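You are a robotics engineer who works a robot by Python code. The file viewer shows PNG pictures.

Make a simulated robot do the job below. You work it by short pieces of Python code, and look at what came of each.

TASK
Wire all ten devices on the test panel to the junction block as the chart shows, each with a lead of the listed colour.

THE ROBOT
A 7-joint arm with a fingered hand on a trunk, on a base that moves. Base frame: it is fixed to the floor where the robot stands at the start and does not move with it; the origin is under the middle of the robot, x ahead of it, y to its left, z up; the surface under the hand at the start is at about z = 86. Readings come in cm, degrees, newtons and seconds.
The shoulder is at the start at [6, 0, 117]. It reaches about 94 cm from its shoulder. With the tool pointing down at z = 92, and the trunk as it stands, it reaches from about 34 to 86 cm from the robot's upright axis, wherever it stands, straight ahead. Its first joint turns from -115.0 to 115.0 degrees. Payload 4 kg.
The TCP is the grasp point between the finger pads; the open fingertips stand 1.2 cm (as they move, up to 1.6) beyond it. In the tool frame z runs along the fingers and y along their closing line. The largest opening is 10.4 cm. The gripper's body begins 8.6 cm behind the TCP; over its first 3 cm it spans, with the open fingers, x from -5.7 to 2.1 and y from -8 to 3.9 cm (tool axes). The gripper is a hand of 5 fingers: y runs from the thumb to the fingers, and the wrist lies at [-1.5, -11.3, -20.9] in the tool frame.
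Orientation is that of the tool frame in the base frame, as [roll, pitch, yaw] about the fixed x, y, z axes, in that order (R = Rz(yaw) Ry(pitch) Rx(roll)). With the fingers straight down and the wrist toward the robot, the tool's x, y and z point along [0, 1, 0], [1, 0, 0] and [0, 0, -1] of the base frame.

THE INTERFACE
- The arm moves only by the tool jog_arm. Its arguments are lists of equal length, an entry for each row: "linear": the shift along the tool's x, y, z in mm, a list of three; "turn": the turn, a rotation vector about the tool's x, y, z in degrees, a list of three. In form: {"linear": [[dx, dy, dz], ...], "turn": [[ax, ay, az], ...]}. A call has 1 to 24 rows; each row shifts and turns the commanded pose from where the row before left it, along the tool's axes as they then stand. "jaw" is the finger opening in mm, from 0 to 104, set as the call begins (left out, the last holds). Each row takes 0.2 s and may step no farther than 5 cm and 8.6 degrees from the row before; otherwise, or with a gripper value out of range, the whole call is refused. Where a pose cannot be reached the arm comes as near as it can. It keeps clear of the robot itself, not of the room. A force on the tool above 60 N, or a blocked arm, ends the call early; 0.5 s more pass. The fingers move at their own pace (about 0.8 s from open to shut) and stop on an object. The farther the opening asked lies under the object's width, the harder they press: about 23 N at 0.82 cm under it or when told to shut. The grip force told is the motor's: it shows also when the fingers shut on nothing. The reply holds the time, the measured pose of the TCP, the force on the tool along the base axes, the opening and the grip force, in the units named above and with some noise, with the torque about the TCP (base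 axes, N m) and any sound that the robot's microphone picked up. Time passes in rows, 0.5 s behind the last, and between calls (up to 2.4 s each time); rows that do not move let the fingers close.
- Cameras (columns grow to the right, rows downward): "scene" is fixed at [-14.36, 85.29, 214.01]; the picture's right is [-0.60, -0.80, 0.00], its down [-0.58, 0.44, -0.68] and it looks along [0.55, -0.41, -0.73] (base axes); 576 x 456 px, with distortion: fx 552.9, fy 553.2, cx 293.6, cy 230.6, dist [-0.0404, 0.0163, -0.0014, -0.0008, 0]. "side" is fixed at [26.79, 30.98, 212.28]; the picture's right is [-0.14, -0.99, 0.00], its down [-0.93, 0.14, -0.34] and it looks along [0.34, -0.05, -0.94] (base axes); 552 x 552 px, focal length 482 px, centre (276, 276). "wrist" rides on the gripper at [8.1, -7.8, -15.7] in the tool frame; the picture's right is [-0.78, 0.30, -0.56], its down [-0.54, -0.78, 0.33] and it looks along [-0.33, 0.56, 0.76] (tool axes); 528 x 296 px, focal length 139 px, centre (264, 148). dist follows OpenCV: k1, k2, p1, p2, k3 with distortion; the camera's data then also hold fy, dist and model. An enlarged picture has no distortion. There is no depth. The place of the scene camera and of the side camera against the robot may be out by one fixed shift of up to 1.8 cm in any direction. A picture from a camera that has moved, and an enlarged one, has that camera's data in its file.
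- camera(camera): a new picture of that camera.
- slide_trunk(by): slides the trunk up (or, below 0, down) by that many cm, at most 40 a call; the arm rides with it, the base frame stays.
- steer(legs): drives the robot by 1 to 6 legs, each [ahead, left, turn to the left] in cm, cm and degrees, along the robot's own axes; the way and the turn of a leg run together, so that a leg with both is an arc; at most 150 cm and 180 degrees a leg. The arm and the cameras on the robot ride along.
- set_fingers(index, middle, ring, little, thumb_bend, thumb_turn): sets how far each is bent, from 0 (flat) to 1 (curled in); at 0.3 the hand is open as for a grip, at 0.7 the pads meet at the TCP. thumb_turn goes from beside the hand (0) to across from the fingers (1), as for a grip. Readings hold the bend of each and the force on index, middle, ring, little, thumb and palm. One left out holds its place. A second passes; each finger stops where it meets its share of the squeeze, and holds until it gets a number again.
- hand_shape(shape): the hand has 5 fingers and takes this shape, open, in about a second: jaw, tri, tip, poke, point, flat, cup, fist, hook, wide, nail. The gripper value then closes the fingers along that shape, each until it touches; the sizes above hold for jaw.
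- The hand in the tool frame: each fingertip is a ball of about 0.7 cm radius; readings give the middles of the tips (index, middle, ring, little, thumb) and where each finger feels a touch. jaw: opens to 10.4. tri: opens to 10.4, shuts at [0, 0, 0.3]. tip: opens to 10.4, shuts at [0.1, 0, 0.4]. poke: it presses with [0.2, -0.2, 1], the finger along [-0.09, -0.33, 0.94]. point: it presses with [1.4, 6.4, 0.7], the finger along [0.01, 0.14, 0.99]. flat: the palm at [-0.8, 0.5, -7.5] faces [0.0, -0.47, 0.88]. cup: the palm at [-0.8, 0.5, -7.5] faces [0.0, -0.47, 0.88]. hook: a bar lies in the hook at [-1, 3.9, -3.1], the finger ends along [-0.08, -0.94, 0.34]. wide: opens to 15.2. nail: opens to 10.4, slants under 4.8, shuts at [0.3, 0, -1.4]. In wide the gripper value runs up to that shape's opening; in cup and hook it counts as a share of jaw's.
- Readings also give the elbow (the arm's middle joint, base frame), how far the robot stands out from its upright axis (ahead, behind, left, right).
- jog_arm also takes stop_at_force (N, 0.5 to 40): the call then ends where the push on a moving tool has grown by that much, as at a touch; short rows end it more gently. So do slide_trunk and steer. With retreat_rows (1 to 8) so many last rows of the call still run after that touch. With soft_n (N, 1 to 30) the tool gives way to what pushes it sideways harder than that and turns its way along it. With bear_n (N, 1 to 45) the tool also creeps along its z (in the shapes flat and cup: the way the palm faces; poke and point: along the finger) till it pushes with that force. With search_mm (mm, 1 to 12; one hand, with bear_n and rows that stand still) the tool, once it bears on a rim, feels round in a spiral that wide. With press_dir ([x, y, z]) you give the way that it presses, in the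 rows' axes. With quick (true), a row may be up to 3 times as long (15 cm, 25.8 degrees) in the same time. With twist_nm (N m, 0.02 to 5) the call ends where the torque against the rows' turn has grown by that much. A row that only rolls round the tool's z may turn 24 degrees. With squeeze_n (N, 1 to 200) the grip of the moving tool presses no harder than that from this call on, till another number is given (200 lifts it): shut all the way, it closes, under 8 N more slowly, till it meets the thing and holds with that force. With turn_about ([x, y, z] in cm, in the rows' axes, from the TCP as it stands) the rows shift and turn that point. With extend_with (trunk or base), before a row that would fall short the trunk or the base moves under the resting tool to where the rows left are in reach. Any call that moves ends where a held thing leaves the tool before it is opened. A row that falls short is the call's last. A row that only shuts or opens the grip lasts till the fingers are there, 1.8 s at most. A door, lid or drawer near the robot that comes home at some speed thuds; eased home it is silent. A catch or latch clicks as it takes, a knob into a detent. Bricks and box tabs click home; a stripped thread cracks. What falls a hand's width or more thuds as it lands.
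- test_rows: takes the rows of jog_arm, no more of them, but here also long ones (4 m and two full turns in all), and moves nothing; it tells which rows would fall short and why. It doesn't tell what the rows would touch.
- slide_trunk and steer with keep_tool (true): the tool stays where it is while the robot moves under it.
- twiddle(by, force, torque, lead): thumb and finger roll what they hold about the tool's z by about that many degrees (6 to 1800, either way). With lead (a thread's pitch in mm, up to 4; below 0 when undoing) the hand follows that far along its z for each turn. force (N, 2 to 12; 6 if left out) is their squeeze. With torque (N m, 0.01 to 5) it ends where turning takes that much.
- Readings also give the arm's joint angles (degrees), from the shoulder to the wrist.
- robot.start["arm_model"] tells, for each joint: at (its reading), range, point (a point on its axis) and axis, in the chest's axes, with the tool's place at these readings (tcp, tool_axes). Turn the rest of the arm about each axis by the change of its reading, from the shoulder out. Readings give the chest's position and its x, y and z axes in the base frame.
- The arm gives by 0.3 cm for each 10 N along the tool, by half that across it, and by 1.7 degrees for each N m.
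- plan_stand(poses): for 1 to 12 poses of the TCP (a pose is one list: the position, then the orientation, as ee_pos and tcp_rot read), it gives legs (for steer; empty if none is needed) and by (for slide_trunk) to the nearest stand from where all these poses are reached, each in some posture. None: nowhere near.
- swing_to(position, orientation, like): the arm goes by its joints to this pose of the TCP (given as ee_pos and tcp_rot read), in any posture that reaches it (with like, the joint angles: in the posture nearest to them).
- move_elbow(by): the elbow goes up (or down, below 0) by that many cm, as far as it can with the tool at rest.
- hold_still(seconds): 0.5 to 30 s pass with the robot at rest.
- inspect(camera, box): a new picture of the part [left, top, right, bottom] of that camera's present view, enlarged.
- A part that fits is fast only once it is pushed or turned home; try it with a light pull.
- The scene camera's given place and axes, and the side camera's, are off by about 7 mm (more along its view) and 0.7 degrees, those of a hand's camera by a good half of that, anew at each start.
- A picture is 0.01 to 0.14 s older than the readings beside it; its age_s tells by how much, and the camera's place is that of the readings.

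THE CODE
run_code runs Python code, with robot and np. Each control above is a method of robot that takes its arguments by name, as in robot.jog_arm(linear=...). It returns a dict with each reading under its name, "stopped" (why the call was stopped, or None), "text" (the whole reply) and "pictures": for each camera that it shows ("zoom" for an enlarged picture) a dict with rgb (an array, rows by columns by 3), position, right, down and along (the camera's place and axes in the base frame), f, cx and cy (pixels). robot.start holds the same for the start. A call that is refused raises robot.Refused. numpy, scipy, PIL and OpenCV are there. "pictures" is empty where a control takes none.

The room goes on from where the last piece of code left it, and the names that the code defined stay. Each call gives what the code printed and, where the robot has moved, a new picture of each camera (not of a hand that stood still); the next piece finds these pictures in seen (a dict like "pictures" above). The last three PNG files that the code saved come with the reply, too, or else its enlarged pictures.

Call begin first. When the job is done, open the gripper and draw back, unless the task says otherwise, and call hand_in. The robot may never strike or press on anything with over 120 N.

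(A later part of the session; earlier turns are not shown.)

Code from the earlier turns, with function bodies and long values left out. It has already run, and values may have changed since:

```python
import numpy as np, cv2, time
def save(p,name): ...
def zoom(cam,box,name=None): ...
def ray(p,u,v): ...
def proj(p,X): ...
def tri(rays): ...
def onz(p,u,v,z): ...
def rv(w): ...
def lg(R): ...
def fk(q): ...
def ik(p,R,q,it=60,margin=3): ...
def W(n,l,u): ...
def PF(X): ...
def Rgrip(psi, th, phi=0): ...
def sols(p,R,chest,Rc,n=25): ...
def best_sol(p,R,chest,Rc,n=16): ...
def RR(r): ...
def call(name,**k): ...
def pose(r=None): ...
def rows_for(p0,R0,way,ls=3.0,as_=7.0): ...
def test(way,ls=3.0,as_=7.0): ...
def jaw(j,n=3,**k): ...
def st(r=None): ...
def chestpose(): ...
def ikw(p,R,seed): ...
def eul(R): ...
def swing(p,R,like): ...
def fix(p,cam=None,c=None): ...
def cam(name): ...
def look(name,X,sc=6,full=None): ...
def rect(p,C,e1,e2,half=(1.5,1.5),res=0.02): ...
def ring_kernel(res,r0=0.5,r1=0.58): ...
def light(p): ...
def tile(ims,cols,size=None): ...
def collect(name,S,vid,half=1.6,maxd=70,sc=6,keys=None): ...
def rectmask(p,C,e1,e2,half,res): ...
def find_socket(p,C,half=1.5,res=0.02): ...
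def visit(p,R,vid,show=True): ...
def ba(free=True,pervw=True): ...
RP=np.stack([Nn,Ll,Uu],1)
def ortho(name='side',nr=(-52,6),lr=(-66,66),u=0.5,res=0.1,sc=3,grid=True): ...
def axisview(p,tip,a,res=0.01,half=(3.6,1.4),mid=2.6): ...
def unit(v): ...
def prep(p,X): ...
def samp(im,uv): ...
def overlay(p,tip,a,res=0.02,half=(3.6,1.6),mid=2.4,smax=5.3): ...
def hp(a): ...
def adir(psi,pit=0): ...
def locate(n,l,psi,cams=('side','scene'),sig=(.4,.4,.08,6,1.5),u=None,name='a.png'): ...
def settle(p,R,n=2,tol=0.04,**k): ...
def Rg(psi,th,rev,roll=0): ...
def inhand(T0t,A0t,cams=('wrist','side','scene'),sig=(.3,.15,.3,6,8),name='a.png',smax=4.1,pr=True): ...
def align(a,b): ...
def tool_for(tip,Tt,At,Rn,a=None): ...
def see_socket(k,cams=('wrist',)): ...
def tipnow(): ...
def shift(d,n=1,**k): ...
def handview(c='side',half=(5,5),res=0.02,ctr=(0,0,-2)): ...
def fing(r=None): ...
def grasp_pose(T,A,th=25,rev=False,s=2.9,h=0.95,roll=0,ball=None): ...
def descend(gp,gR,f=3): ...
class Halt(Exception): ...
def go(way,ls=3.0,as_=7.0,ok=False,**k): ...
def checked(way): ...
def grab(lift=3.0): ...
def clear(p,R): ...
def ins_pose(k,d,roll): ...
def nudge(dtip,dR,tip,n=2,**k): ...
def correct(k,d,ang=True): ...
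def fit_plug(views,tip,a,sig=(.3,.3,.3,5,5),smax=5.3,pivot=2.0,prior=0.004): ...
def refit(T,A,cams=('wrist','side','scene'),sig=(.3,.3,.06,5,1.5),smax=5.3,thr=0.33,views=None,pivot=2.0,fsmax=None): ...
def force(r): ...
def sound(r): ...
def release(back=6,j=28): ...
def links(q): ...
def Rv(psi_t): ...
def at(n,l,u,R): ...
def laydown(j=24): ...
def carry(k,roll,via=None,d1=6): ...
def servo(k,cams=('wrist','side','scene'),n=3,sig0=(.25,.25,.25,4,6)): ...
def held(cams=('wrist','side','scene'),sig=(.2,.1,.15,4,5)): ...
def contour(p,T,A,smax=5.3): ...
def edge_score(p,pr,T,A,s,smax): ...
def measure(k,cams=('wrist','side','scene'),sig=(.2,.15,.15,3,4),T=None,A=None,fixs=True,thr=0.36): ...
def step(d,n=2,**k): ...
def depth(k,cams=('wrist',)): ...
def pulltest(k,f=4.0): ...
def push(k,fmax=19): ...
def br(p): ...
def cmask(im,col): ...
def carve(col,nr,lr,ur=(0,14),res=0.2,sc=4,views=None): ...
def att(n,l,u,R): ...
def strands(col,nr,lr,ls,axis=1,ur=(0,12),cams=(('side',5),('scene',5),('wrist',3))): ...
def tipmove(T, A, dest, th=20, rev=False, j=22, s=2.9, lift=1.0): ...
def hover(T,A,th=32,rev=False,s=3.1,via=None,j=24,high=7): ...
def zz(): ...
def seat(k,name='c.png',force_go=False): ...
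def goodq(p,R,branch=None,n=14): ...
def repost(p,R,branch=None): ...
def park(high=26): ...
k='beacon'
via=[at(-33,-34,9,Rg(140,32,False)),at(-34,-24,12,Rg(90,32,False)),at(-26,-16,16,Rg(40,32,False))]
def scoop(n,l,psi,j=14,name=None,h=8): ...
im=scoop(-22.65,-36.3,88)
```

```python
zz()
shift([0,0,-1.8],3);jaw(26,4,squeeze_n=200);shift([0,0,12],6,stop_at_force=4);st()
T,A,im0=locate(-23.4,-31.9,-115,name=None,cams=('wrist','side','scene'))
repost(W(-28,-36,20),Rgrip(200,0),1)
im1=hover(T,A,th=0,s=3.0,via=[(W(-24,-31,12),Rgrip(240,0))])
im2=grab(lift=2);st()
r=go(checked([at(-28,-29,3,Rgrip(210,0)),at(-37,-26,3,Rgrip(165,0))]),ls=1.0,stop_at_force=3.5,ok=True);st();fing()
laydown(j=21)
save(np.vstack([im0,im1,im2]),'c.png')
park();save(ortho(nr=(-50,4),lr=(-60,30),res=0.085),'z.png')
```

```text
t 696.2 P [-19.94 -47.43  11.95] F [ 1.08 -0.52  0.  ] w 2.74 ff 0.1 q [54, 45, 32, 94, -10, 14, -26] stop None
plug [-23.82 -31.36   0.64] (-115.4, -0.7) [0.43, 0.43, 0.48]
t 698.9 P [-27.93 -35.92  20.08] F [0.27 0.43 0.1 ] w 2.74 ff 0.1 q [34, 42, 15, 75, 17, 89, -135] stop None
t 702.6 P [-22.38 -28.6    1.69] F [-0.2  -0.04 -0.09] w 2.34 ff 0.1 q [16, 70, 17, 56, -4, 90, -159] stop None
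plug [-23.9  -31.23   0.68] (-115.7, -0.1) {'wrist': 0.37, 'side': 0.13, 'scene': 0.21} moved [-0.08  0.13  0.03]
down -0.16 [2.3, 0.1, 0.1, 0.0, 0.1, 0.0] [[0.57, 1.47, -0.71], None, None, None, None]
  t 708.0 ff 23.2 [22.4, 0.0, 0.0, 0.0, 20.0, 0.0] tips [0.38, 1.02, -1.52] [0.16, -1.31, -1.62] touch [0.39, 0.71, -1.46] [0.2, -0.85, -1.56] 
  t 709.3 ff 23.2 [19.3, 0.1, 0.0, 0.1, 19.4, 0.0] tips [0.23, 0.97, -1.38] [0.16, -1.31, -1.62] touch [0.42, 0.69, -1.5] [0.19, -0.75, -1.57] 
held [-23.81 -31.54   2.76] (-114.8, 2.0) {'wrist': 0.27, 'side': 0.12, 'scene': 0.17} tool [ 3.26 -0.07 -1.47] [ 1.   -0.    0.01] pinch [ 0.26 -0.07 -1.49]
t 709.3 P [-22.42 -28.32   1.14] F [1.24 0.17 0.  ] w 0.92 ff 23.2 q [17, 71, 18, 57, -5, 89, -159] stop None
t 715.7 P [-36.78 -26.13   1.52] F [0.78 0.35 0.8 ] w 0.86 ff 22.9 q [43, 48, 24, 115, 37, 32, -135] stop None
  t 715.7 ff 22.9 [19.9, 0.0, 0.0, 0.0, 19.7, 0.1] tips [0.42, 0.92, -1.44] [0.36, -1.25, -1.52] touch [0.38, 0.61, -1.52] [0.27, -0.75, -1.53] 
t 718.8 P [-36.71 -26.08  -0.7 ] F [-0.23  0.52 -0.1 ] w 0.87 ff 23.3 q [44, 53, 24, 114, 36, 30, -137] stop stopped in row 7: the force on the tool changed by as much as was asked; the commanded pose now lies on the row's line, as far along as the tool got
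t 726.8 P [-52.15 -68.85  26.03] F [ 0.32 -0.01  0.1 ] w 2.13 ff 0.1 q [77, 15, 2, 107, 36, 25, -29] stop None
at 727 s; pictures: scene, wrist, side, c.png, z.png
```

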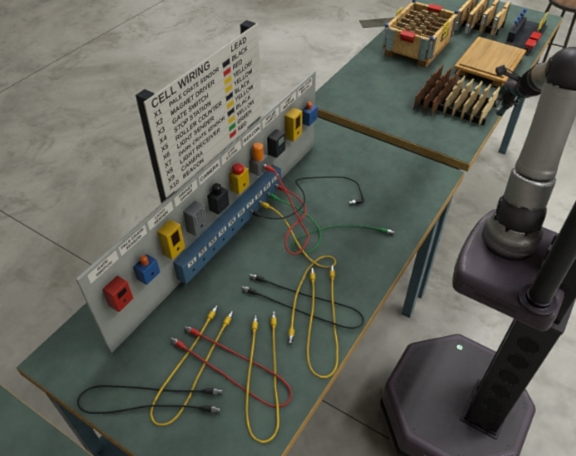

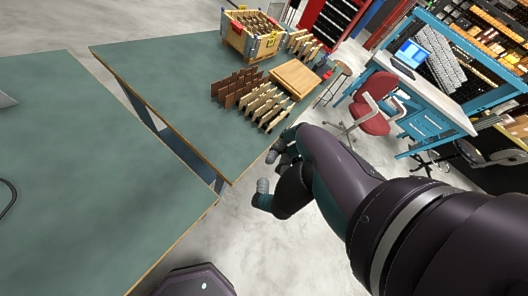

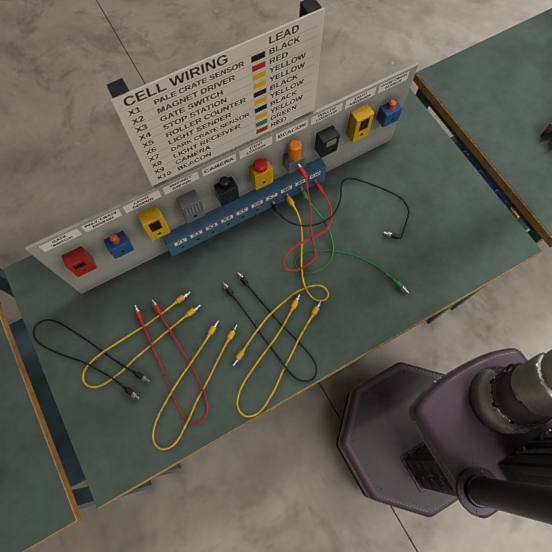

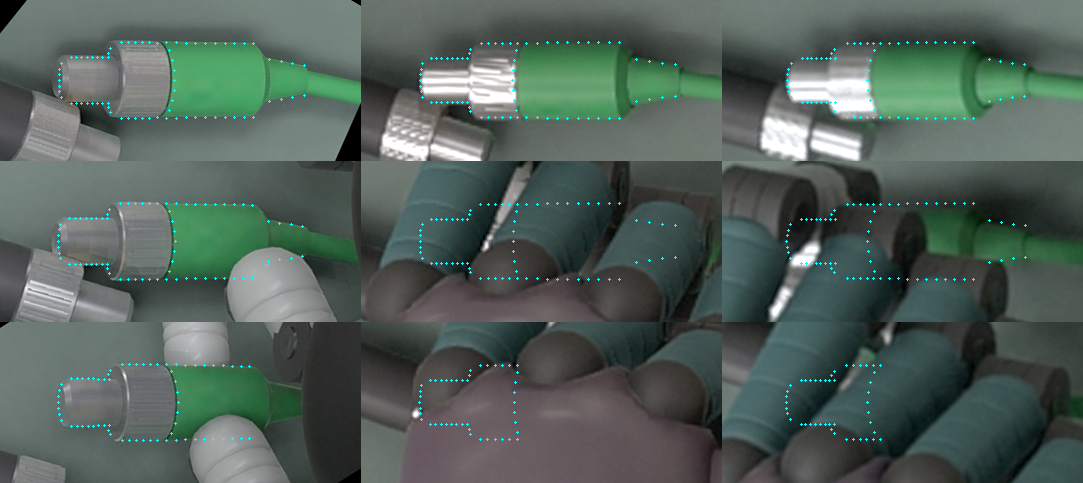

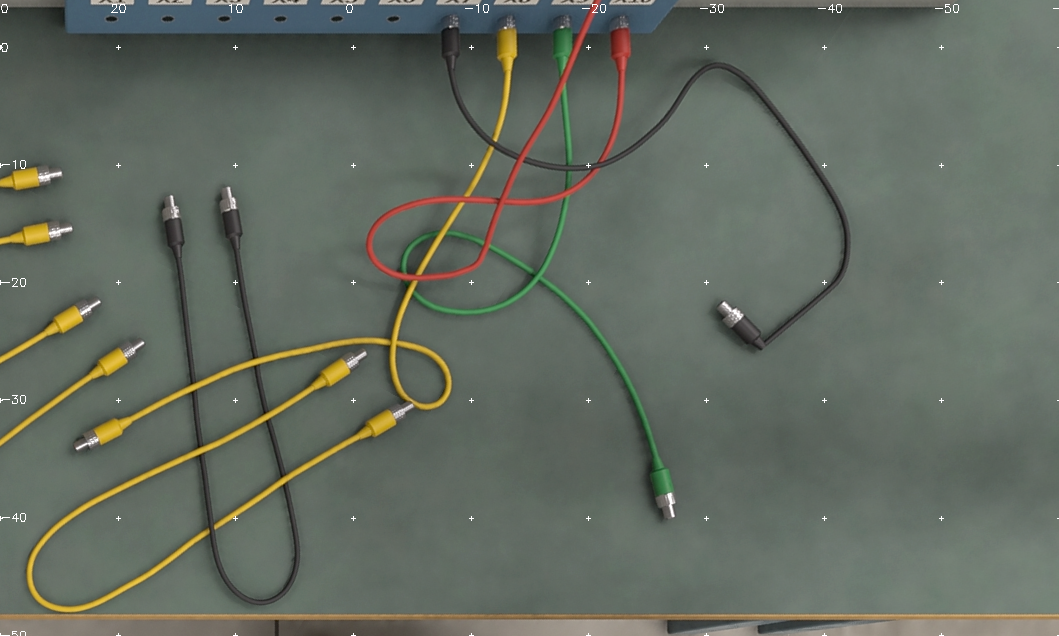

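```python
zz()
T,A,im0=locate(-21.7,-31.3,42,name=None)
repost(W(-32,-40,20),Rg(40,30,False),-1)
im1=hover(T,A)
im2=grab(lift=3);st()
k='dark'
carry(k,-20,via=[at(-22,-38,14,Rg(25,32,False))])
save(np.vstack([im1,im2,servo(k,n=2,sig0=(.3,.25,.4,4,9))]),'z.png')
```

```text
plug [-21.89 -31.12   0.67] (44.6, -0.5) [0.48, 0.46]
t 729.2 P [-31.98 -39.96  20.06] F [0.39 0.17 0.5 ] w 2.13 ff 0.1 q [83, 19, 55, 130, 13, -6, 10] stop None
t 731.9 P [-23.72 -33.08   1.63] F [ 0.15 -0.16  0.  ] w 2.42 ff 0.1 q [52, 60, 37, 119, 12, -38, 0] stop None
plug [-21.86 -31.16   0.63] (45.1, -0.2) {'wrist': 0.45, 'side': 0.44, 'scene': 0.4} moved [ 0.03 -0.04 -0.03]
down -0.06 [0.0, 0.7, 0.1, 0.0, 0.1, 0.0] [None, [-0.57, 0.14, -2.39], None, None, None]
  t 737.5 ff 22.7 [21.1, 0.0, 0.0, 0.0, 21.2, 0.0] tips [0.27, 1.06, -1.32] [0.31, -1.33, -1.52] touch [0.38, 0.59, -1.31] [0.46, -0.83, -1.38] 
  t 739.7 ff 22.9 [21.1, 0.0, 0.0, 0.1, 21.2, 0.1] tips [0.27, 1.06, -1.32] [0.31, -1.33, -1.52] touch [0.35, 0.65, -1.3] [0.42, -0.86, -1.39] 
held [-21.95 -31.17   3.65] (45.5, -2.7) {'wrist': 0.36, 'side': 0.44, 'scene': 0.44} tool [2.61 0.01 0.29] [ 0.82 -0.    0.57] pinch [ 0.06  0.02 -1.47]
t 739.7 P [-23.63 -32.84   2.52] F [ 0.17 -0.39  0.2 ] w 0.86 ff 22.9 q [52, 58, 37, 119, 13, -36, 0] stop None
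clear at seat (16.1, 0.8)
t 744.3 P [ -3.84 -44.48  16.96] F [-0.58 -0.38  0.01] w 0.86 ff 22.3 q [19, 57, 23, 76, 74, -60, -23] stop None
  t 744.3 ff 22.3 [20.9, 0.1, 0.0, 0.0, 20.9, 0.1] tips [0.27, 1.06, -1.32] [0.23, -1.24, -1.57] touch [0.38, 0.66, -1.27] [0.38, -0.78, -1.42] 
elbow [-44.44 -32.65  49.59]
meas dark [-1.4   0.3   0.19] (3.1, 4.5) {'wrist': 0.53, 'side': 0.71, 'scene': 0.49} {'wrist': 0.07, 'side': 0.0} tool [ 2.9  -0.21  0.11] [ 0.87 -0.03  0.49]
meas dark [-0.75  0.06  0.07] (0.7, -0.1) {'wrist': 0.5, 'side': 0.69, 'scene': 0.48} {'side': 0.0} tool [ 2.68 -0.36 -0.02] [ 0.87 -0.04  0.49]
meas dark [-0.72  0.02 -0.03] (0.5, -0.2) {'wrist': 0.52, 'side': 0.7, 'scene': 0.5} {'side': 0.0} tool [ 2.89 -0.13  0.05] [ 0.87 -0.04  0.49]
at 747 s; pictures: scene, wrist, side, z.png
```

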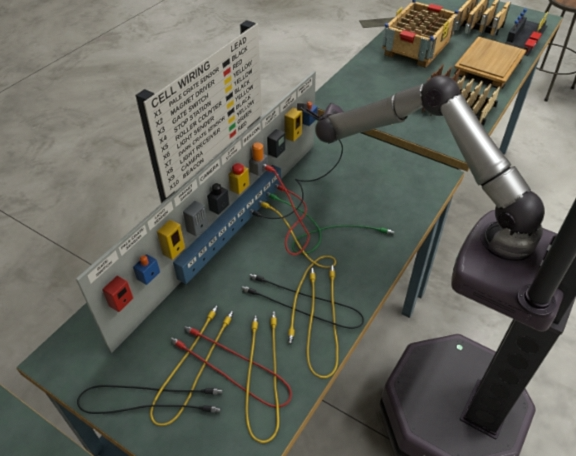

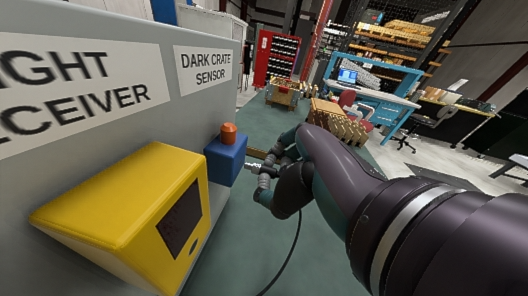

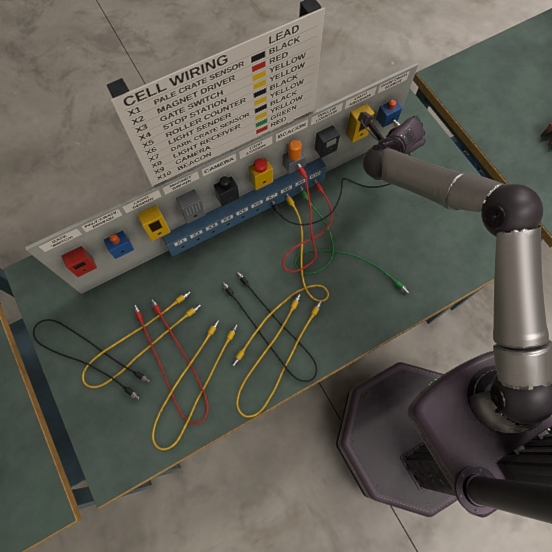

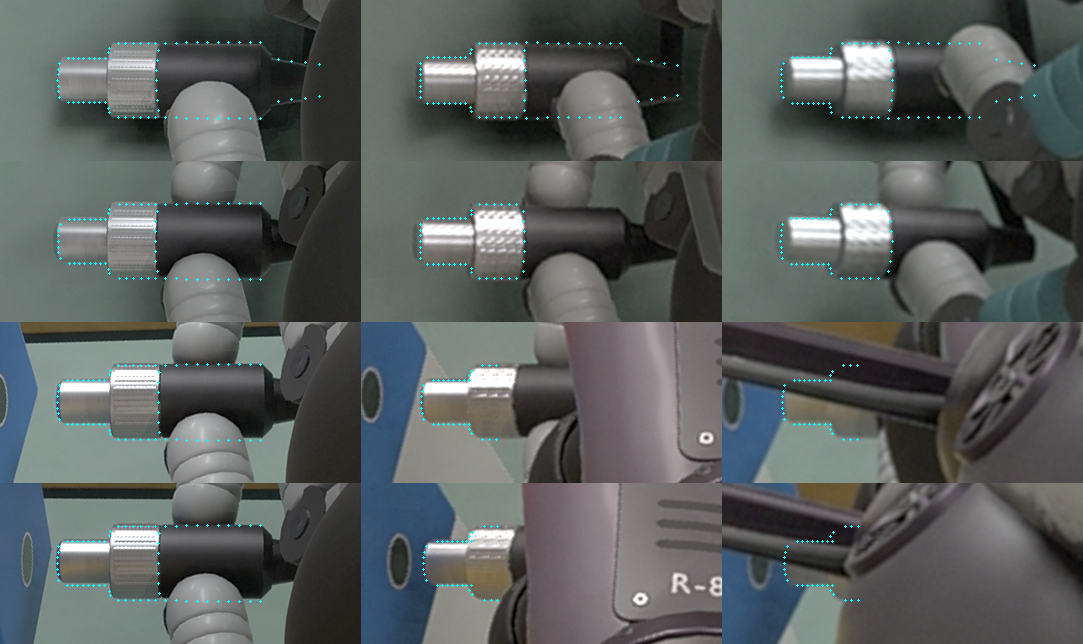

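```python
zz()
if seat(k):
    go(checked([(W(-24,-40,28),Rg(10,32,False))]));st()
    T,A,im0=locate(-34.0,23.6,116,name=None)
    gp,gR=grasp_pose(T,A,th=32,s=3.1,h=0.9);print(goodq(gp,gR))
    save(im0,'z.png')
```

```text
clear (16.0, 0.8) cam [ -1.59 -30.17  31.44]
push -0.15:0.1 0.10:1.0 0.35:2.6 0.60:4.5 0.85:7.7 1.10:11.5 1.35:13.6 1.53:16.4 1.71:13.1 1.89:17.3 2.07:17.4 2.25:19.3 lat [1.94 0.14]
  t 755.5 ff 23.3 [23.5, 0.0, 0.0, 0.1, 25.5, 0.1] tips [0.32, 1.11, -1.34] [-0.28, -1.23, -1.72] touch [0.35, 0.68, -1.3] [0.0, -0.68, -1.58] 
pull -0.50:-10.8 -0.50:-0.7 -0.24:5.4
t 764.5 P [ -7.16 -43.23  22.77] F [-1.11 -0.11 -0.1 ] w 2.87 ff 0.1 q [20, 48, 26, 80, 83, -65, -33] stop None
SEATED dark
t 766.3 P [-23.92 -39.86  27.93] F [ 0.16  0.69 -0.3 ] w 2.87 ff 0.1 q [47, 13, 38, 115, 106, -32, -44] stop None
plug [-34.05  23.6    0.65] (116.9, -0.4) [0.53, 0.46]
[-15.42  65.47  31.31  96.1   -6.21 -16.32   9.83]
at 766 s; pictures: scene, wrist, side, c.png, z.png
```

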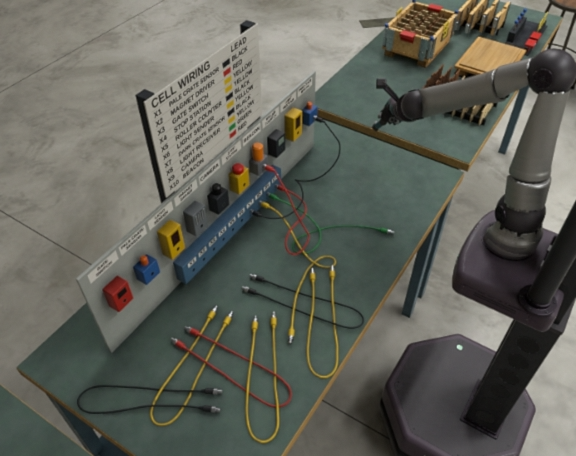

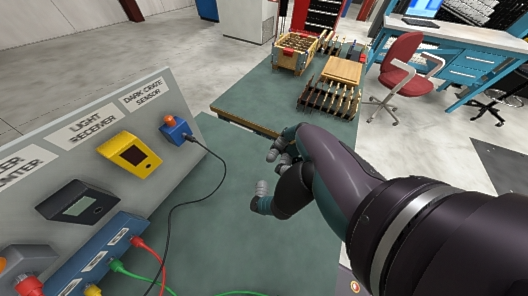

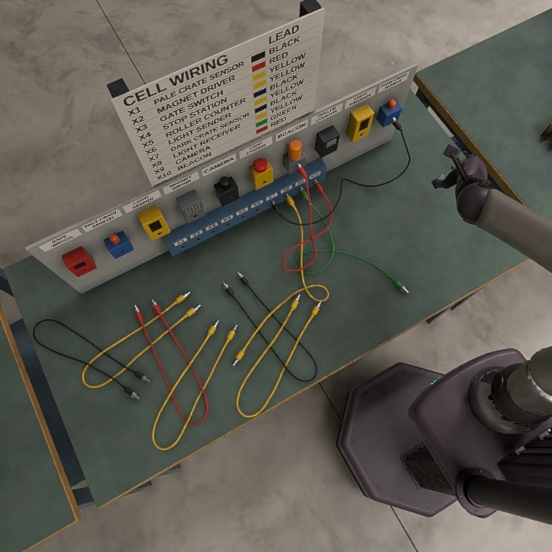

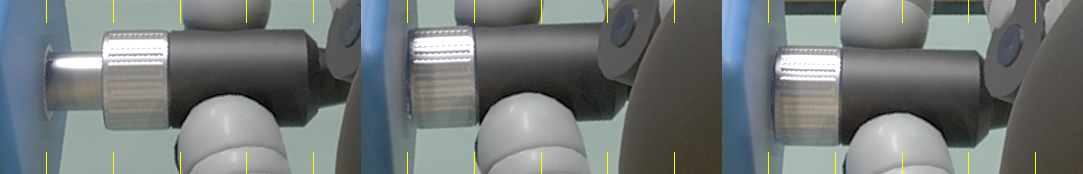

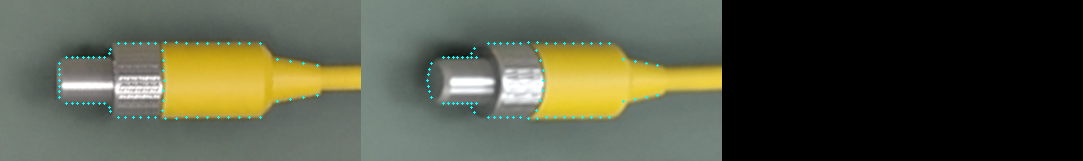

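```python
zz()
repost(W(-36,8,22),Rg(100,30,False),-1)
im1=hover(T,A)
im2=grab(lift=3);st()
k='receiver'
carry(k,-20,via=[at(-34,12,14,Rg(105,32,False)),at(-34,-8,24,Rg(70,32,False)),at(-28,-26,24,Rg(30,32,False)),at(-18,-34,20,Rg(5,32,False))])
save(np.vstack([im1,im2,servo(k,n=2,sig0=(.3,.25,.4,4,9))]),'z.png')
```

```text
t 768.9 P [-36.13   8.07  22.05] F [ 0.55 -1.07  0.1 ] w 2.87 ff 0.1 q [1, 16, 38, 124, 38, -2, -6] stop None
t 772.6 P [-32.84  21.37   1.68] F [-0.17 -0.28 -0.1 ] w 2.4 ff 0.0 q [-9, 66, 41, 98, 15, -16, -17] stop None
plug [-34.08  23.61   0.62] (117.1, -0.2) {'wrist': 0.46, 'side': 0.49, 'scene': 0.47} moved [-0.02  0.02 -0.02]
down -0.06 [0.0, 0.0, 0.0, 0.0, 0.2, 0.0] None
  t 778.1 ff 22.8 [23.5, 0.0, 0.0, 0.0, 23.3, 0.1] tips [0.3, 0.98, -1.41] [0.18, -1.23, -1.51] touch [0.26, 0.62, -1.42] [0.17, -0.87, -1.54] 
  t 779.5 ff 22.5 [22.3, 0.0, 0.1, 0.0, 22.3, 0.0] tips [0.3, 0.98, -1.41] [0.24, -1.28, -1.65] touch [0.27, 0.61, -1.38] [0.28, -0.93, -1.51] 
held [-33.99  23.47   3.81] (117.4, 6.9) {'wrist': 0.42, 'side': 0.34, 'scene': 0.34} tool [2.91 0.02 0.02] [ 0.9  -0.01  0.43] pinch [ 0.1   0.04 -1.3 ]
t 779.5 P [-32.88  21.26   2.28] F [-0.25 -0.65 -0.6 ] w 0.76 ff 22.5 q [-8, 65, 41, 98, 15, -15, -16] stop None
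clear at seat (16.2, 0.9)
t 790.7 P [ -4.11 -34.56  17.24] F [-0.05  0.04 -0.37] w 0.75 ff 22.8 q [6, 58, 21, 69, 91, -71, -35] stop None
  t 790.7 ff 22.8 [21.3, 0.1, 0.1, 0.0, 21.5, 0.0] tips [0.3, 0.98, -1.41] [0.27, -1.34, -1.53] touch [0.43, 0.58, -1.38] [0.3, -0.88, -1.49] 
elbow [-42.98 -26.41  49.41]
meas receiver [-1.19  0.42  0.47] (2.5, 1.8) {'wrist': 0.51, 'side': 0.69, 'scene': 0.36} {'wrist': 0.09, 'side': 0.0} tool [ 3.31 -0.22 -0.16] [ 0.92 -0.04  0.39]
meas receiver [-0.62  0.02  0.11] (-0.2, 1.9) {'wrist': 0.48, 'side': 0.55, 'scene': 0.15} {'side': 0.0} tool [ 3.37 -0.32 -0.27] [ 0.93 -0.03  0.36]
meas receiver [-0.79  0.11 -0.05] (1.0, 1.1) {'wrist': 0.53, 'side': 0.56, 'scene': 0.17} {'side': 0.0} tool [ 3.32 -0.41 -0.37] [ 0.93 -0.05  0.36]
at 793 s; pictures: scene, wrist, side, z.png
```

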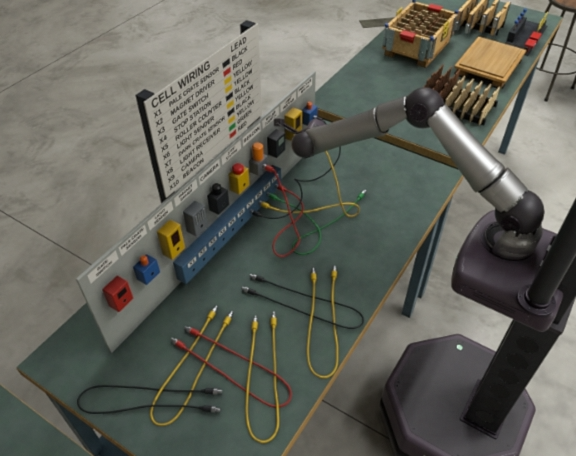

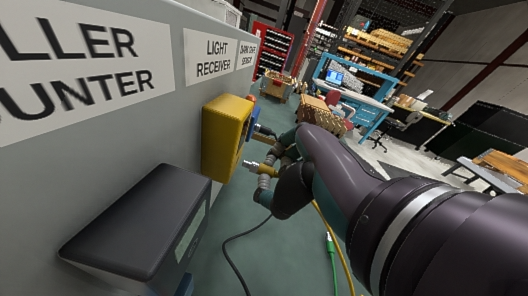

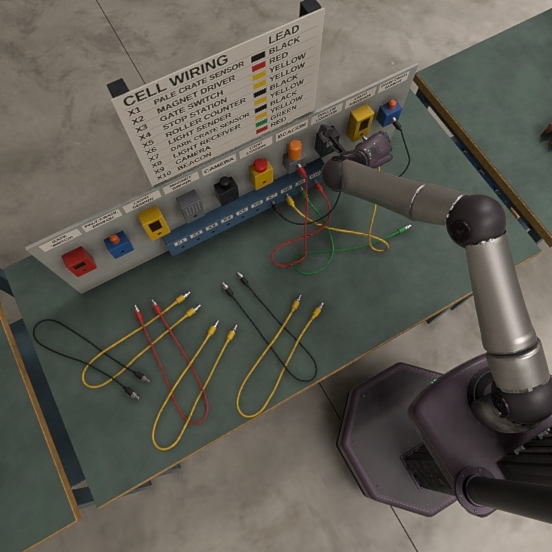

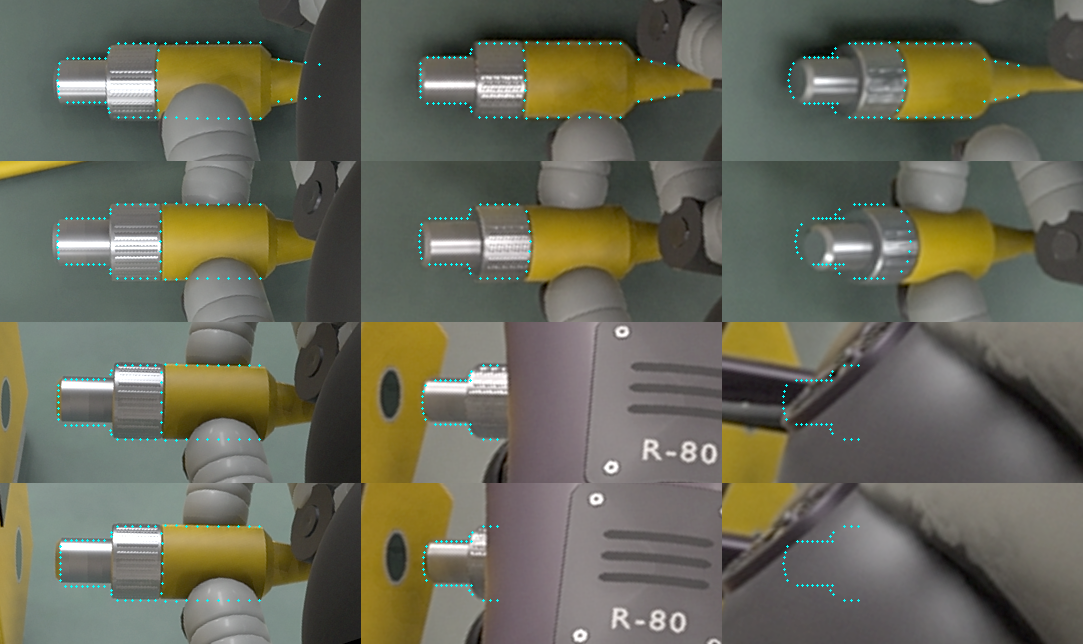

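```python
zz()
if seat(k):
    go(checked([(W(-24,-32,30),Rg(10,32,False))]));st()
    park();save(ortho(nr=(-50,4),lr=(-60,66),res=0.1),'z.png')
```

```text
clear (15.9, 1.0) cam [  0.24 -20.64  31.23]
push -0.15:-0.4 0.10:1.0 0.35:2.2 0.60:4.5 0.85:5.6 1.10:9.1 1.35:13.3 1.53:13.9 1.71:13.7 1.89:17.8 2.07:18.2 2.25:18.8 lat [-0.59  0.81]
  t 802.8 ff 22.6 [23.5, 0.0, 0.0, 0.1, 23.1, 0.1] tips [0.41, 0.87, -1.4] [-0.07, -1.27, -1.72] touch [0.26, 0.58, -1.36] [0.03, -0.94, -1.59] 
pull -0.50:-10.6 -0.50:0.2 -0.20:5.0
t 812.0 P [ -7.58 -33.61  22.55] F [ 1.21  0.93 -0.1 ] w 2.75 ff 0.0 q [7, 50, 23, 74, 95, -76, -38] stop None
SEATED receiver
t 814.2 P [-24.17 -32.14  30.  ] F [0.05 0.41 0.6 ] w 2.75 ff 0.0 q [31, 8, 33, 115, 116, -40, -44] stop None
t 817.9 P [-52.13 -68.73  25.96] F [-0.09  0.04 -0.3 ] w 2.75 ff 0.0 q [75, 15, 0, 107, 37, 26, -30] stop None
at 818 s; pictures: scene, wrist, side, c.png, z.png
```

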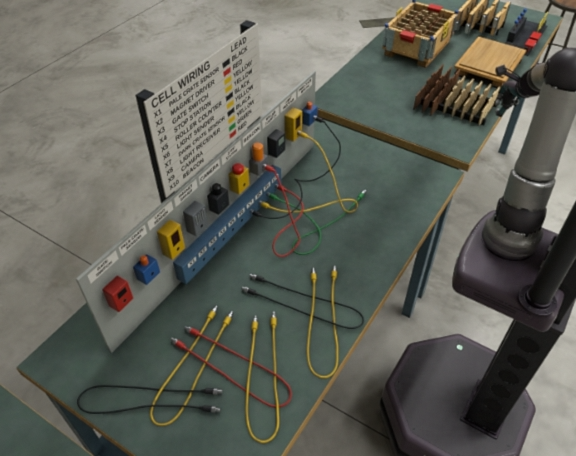

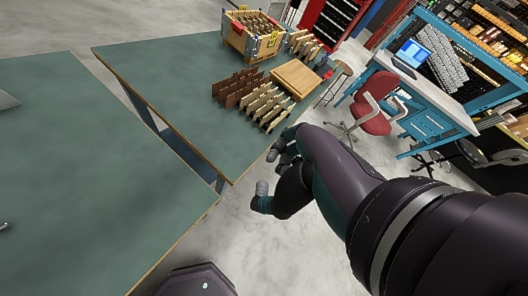

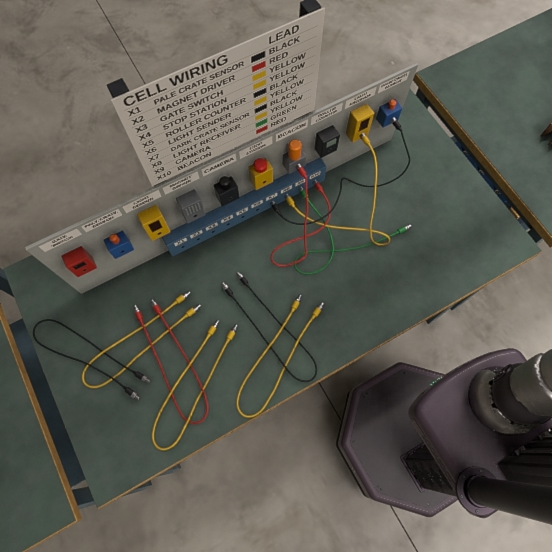

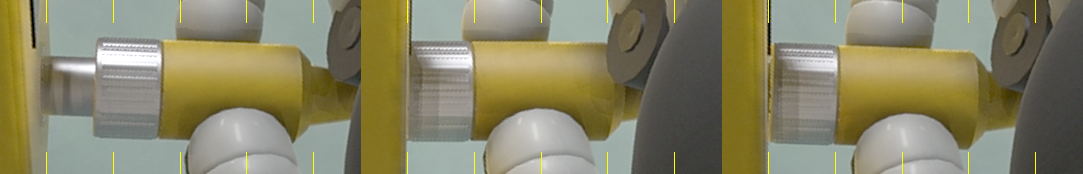

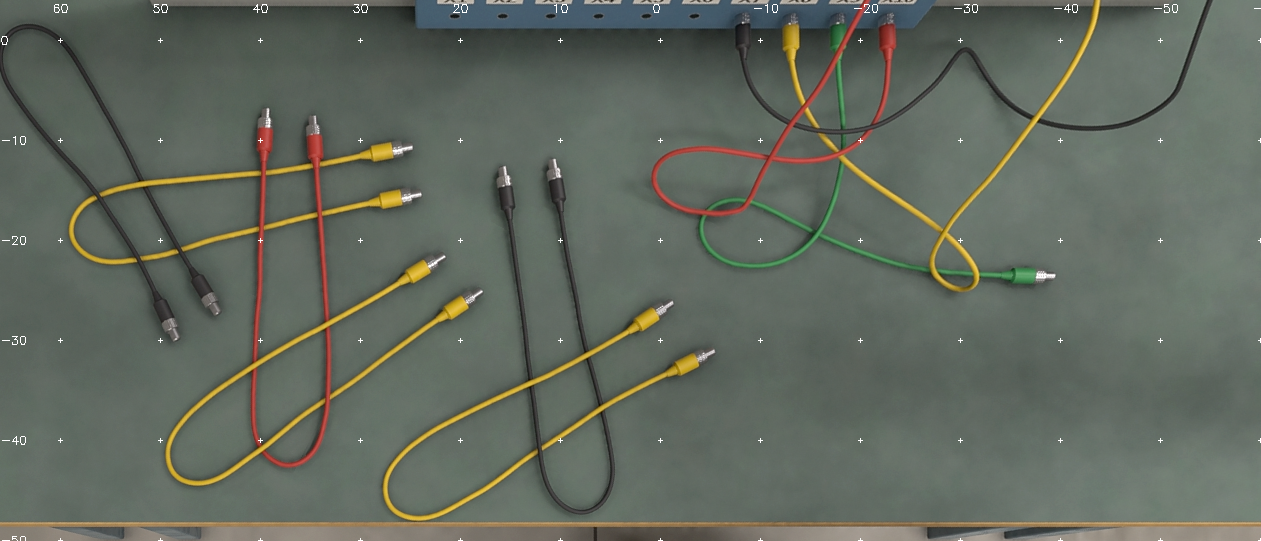

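```python
save(ortho(nr=(-50,-24),lr=(0,52),res=0.045,sc=6,grid=False),'a.png')
save(ortho(nr=(-32,-5),lr=(24,62),res=0.045,sc=6,grid=False),'b.png')
```

```text
at 818 s; pictures: a.png, b.png
```

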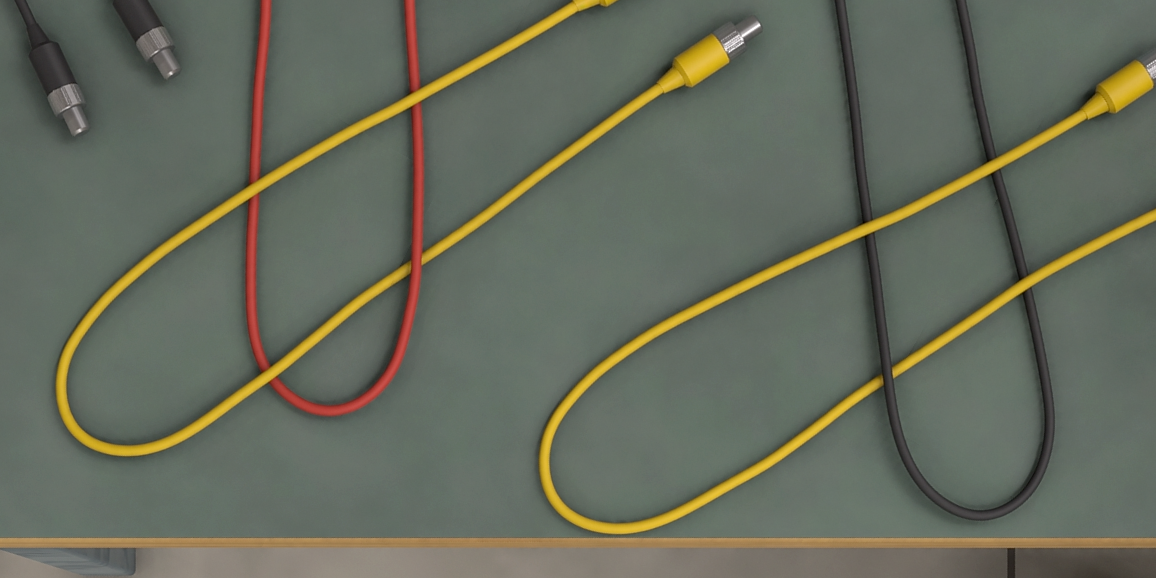

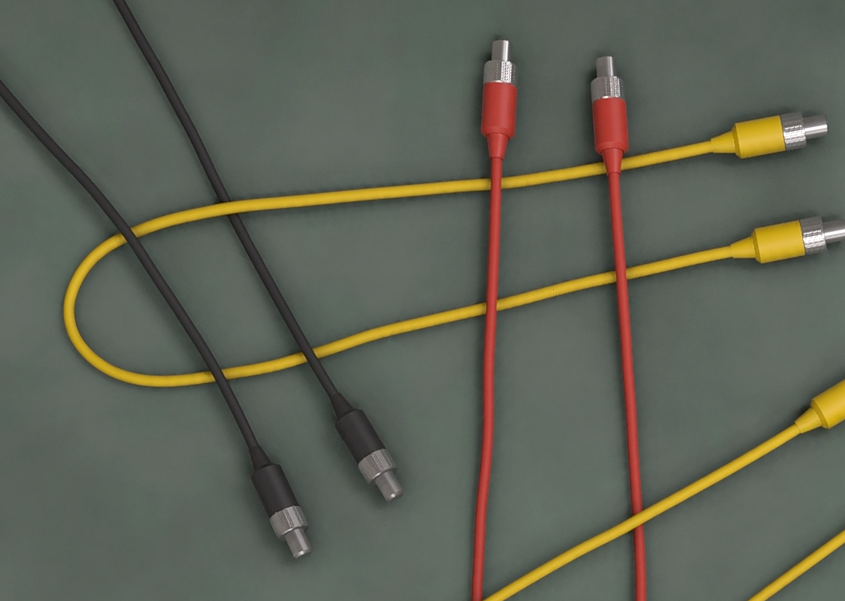

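```python
zz()
vs=strands('green',(-25,-17),(-27,-15),np.arange(-25,-17,1.5),ur=(0,3),cams=(('side',6),('scene',6)))
repost(W(-32,-28,22),Rgrip(70,0),None)
im=scoop(-21.75,-21.5,70)
r=go([at(-30,-17,3,Rgrip(45,0)),at(-42,-14,3,Rgrip(20,0))],ls=1,stop_at_force=3.5,ok=True);st();fing()
save(im,'z.png')
```

```text
green -25.0 [([-22.8, -25.0, 0.7], 74)]
green -23.5 [([-22.4, -23.5, 0.6], 71)]
green -22.0 [([-21.9, -22.0, 0.5], 68)]
green -20.5 [([-21.4, -20.5, 0.6], 61)]
green -19.0 [([-20.9, -19.0, 0.5], 68)]
green -17.5 [([-20.2, -17.5, 0.5], 69)]
t 821.8 P [-32.07 -28.01  21.97] F [-0.27 -0.43  0.  ] w 2.75 ff 0.0 q [6, 4, 0, 126, -32, 16, 43] stop None
t 829.2 P [-21.93 -21.76  -0.69] F [-0.2  -0.24  0.3 ] w 1.41 ff 0.0 q [-42, 63, -44, 109, -43, -18, 93] stop stopped in row 9: the force on the tool changed by as much as was asked; the commanded pose now lies on the row's line, as far along as the tool got
  t 831.3 ff 10.2 [0.1, 0.0, 0.1, 0.1, 1.2, 0.1] tips [0.64, 0.32, -1.41] [0.3, -1.22, -1.52] touch None [-0.12, -0.71, -0.74] 
  t 832.4 ff 9.9 [0.0, 0.1, 0.0, 0.0, 0.1, 0.0] tips [0.43, 0.3, -1.35] [0.22, -1.15, -1.48] touch None None 
t 841.9 P [-42.4  -14.1    1.45] F [ 0.48  0.14 -0.4 ] w 0.0 ff 9.5 q [-72, 51, -38, 126, -14, 27, 125] stop None
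  t 841.9 ff 9.5 [0.0, 0.0, 0.1, 0.1, 0.1, 0.0] tips [0.43, 0.3, -1.35] [0.22, -1.15, -1.48] touch None None
at 842 s; pictures: scene, wrist, side, z.png
```

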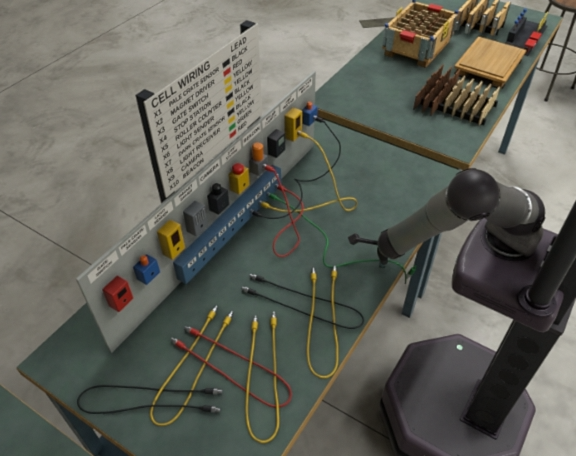

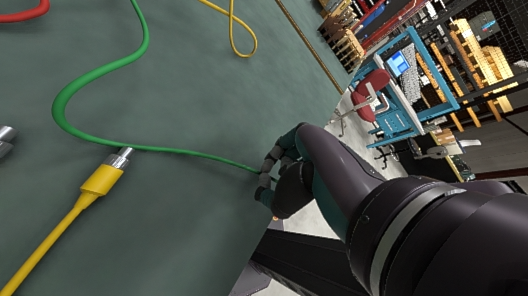

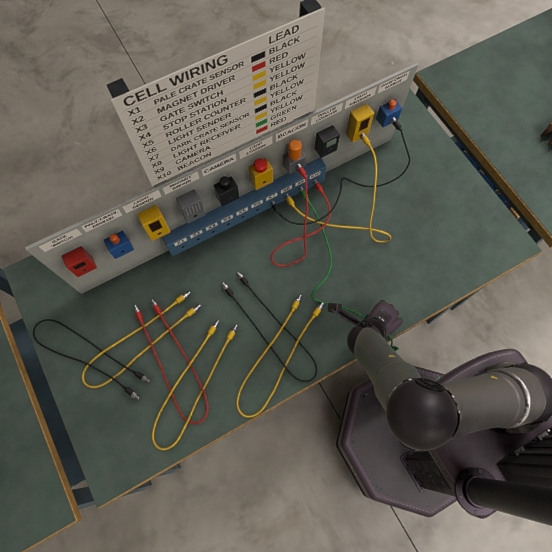

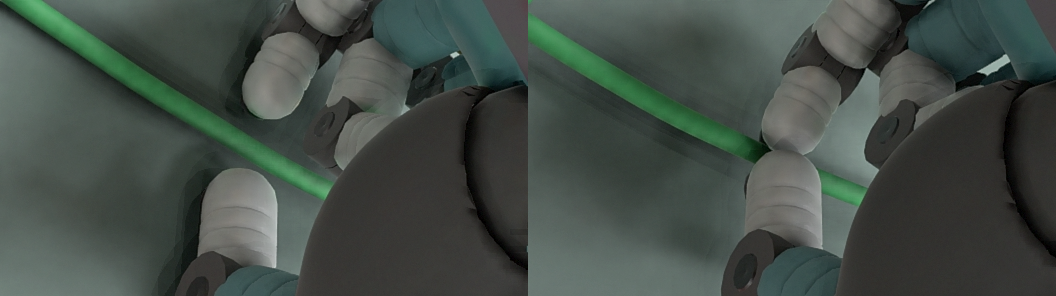

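```python
zz()
r=go(checked([at(-40,-15,12,Rgrip(20,0)),at(-34,-17,13,Rgrip(60,0)),at(-33,-18,10,Rgrip(85,0))]),ls=1.2,stop_at_force=3.5,ok=True);st()
a=br(look('scene',W(-36,-26,3),3))
r=go([at(-35,-14,1.3,Rgrip(88,0))],ls=1,stop_at_force=3.5,ok=True);st()
save(tile([a,br(look('scene',W(-36,-26,3),3))],2),'z.png')
```

```text
t 852.8 P [-33.05 -18.36   8.62] F [ 0.47 -0.72  0.1 ] w 0.0 ff 9.7 q [-61, 44, -60, 133, -52, -28, 83] stop None
t 857.4 P [-35.   -14.02  -0.14] F [ 0.04  0.09 -0.1 ] w 0.0 ff 10.6 q [-66, 65, -51, 132, -28, -38, 79] stop None
at 857 s; pictures: scene, wrist, side, z.png
```

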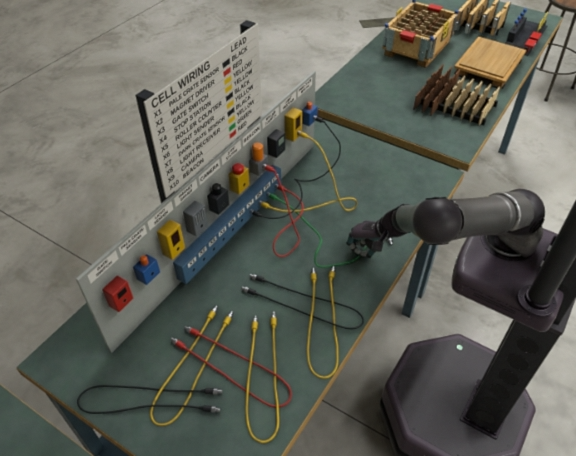

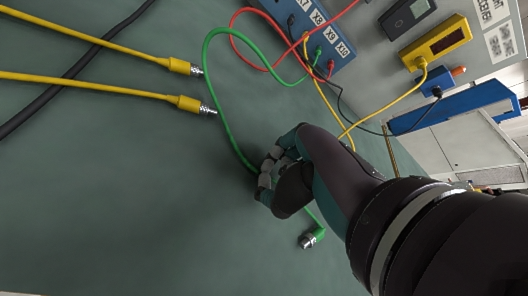

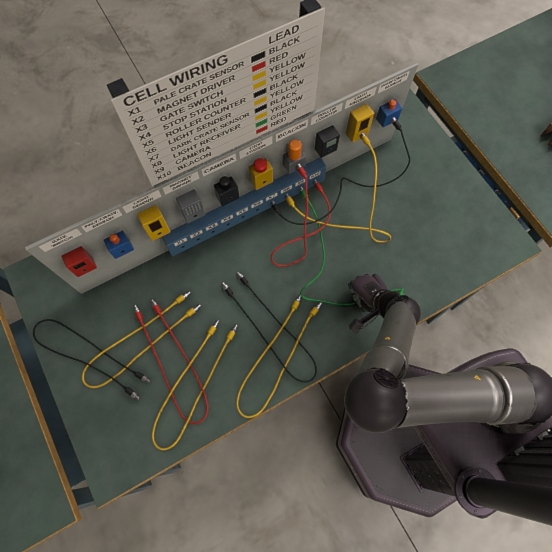

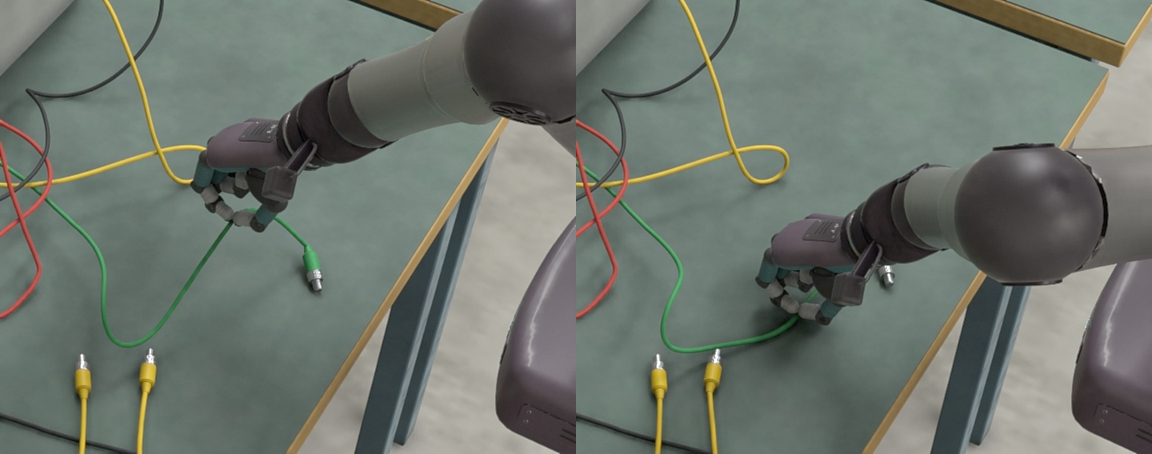

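```python
zz()
r=go([at(-35,-22,1.5,Rgrip(88,0))],ls=1,stop_at_force=3.5,ok=True);st()
shift([0,0,-0.5]);jaw(26,4,squeeze_n=200);shift([0,0,12],6,stop_at_force=4);st()
park()
r=call('steer',legs=[[0,30,0]]);print(PF(r['chest position']),np.array(r['chest axes'])[0]@RP)
save(ortho(nr=(-50,4),lr=(-50,66),res=0.1),'z.png')
```

```text
t 861.2 P [-35.06 -22.23   0.06] F [ 0.02 -0.22  0.  ] w 0.0 ff 9.9 q [-53, 69, -56, 134, -34, -52, 73] stop None
t 868.6 P [-34.97 -22.2   11.72] F [-0.06 -0.73  0.  ] w 2.6 ff 0.1 q [-62, 44, -73, 137, -65, -38, 85] stop None
t 876.5 P [-52.3  -68.65  25.92] F [-0.33  1.09 -0.4 ] w 2.6 ff 0.0 q [75, 15, 0, 107, 37, 26, -30] stop None
[-77.91   7.11  30.58] [ 1.   -0.01 -0.  ]
at 879 s; pictures: scene, wrist, side, z.png
```

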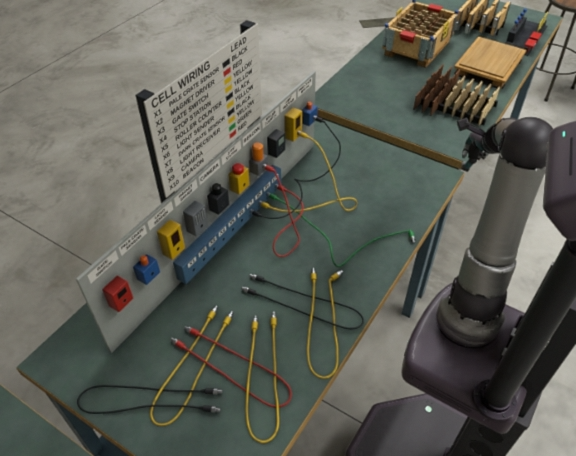

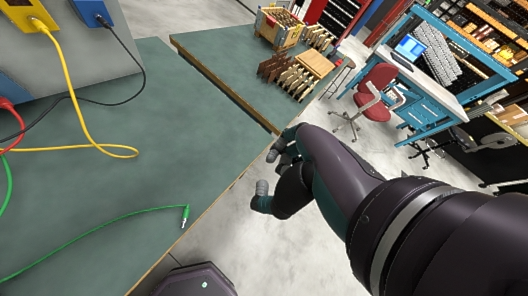

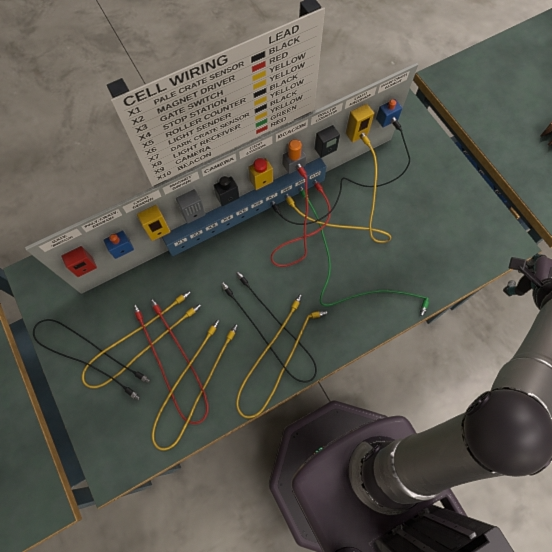

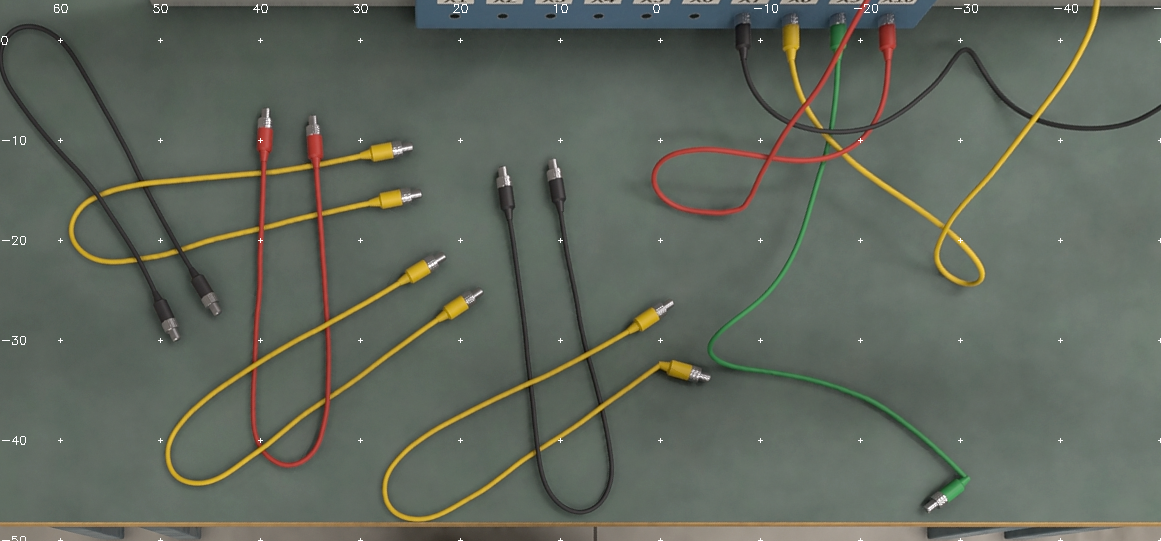

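```python
zz()
vs=strands('yellow',(-42,-34),(33,41),[35,36.3,37.5],ur=(0,2),cams=(('side',6),('scene',6)))
vs=strands('yellow',(-47,-40),(12,20),[14.5,15.8,17],ur=(0,2),cams=(('side',6),('scene',6)))
repost(W(-38,28,22),Rgrip(125,0),None)
im=scoop(-38.2,36.5,127)
r=go(checked([at(-41,46,4,Rgrip(112,0)),at(-39,58,9,Rgrip(100,0))]),ls=1,stop_at_force=3.5,ok=True);st();fing()
save(np.vstack([im,np.pad(br(look('scene',W(-36,42,2),3)),((0,0),(0,480),(0,0)))]),'z.png')
```

```text
yellow 35 [([-37.0, 35.0, 0.8], 94)]
yellow 36.3 [([-38.0, 36.3, 0.8], 97)]
yellow 37.5 [([-39.0, 37.5, 0.8], 98)]
yellow 14.5 [([-42.5, 14.5, 0.8], 79)]
yellow 15.8 [([-43.5, 15.8, 0.7], 87)]
yellow 17 [([-44.4, 17.0, 0.7], 85)]
t 883.3 P [-38.01  28.05  22.04] F [-0.51 -0.77 -0.2 ] w 2.6 ff 0.1 q [-11, 3, 17, 127, 16, 14, -22] stop None
t 890.8 P [-37.93  36.24  -0.75] F [-0.38 -0.71  0.5 ] w 1.42 ff 0.0 q [-34, 47, 6, 121, 9, -26, -11] stop stopped in row 10: the force on the tool changed by as much as was asked; the commanded pose now lies on the row's line, as far along as the tool got
  t 893.5 ff 9.5 [1.0, 0.0, 0.0, 0.0, 1.8, 0.1] tips [0.56, 0.38, -1.44] [0.31, -1.08, -1.52] touch [0.92, 0.51, -0.71] [-0.02, -0.57, -0.64] 
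  t 895.2 ff 9.8 [0.0, 0.0, 0.0, 0.0, 0.0, 0.0] tips [0.57, 0.28, -1.46] [0.31, -1.08, -1.52] touch None None 
t 905.8 P [-39.04  57.8    7.62] F [ 0.09 -0.04 -0.3 ] w 0.0 ff 9.9 q [-104, 73, -67, 85, 53, 35, 27] stop None
  t 905.8 ff 9.9 [0.1, 0.0, 0.0, 0.0, 0.0, 0.0] tips [0.57, 0.28, -1.46] [0.31, -1.08, -1.52] touch None None
at 906 s; pictures: scene, wrist, side, z.png
```

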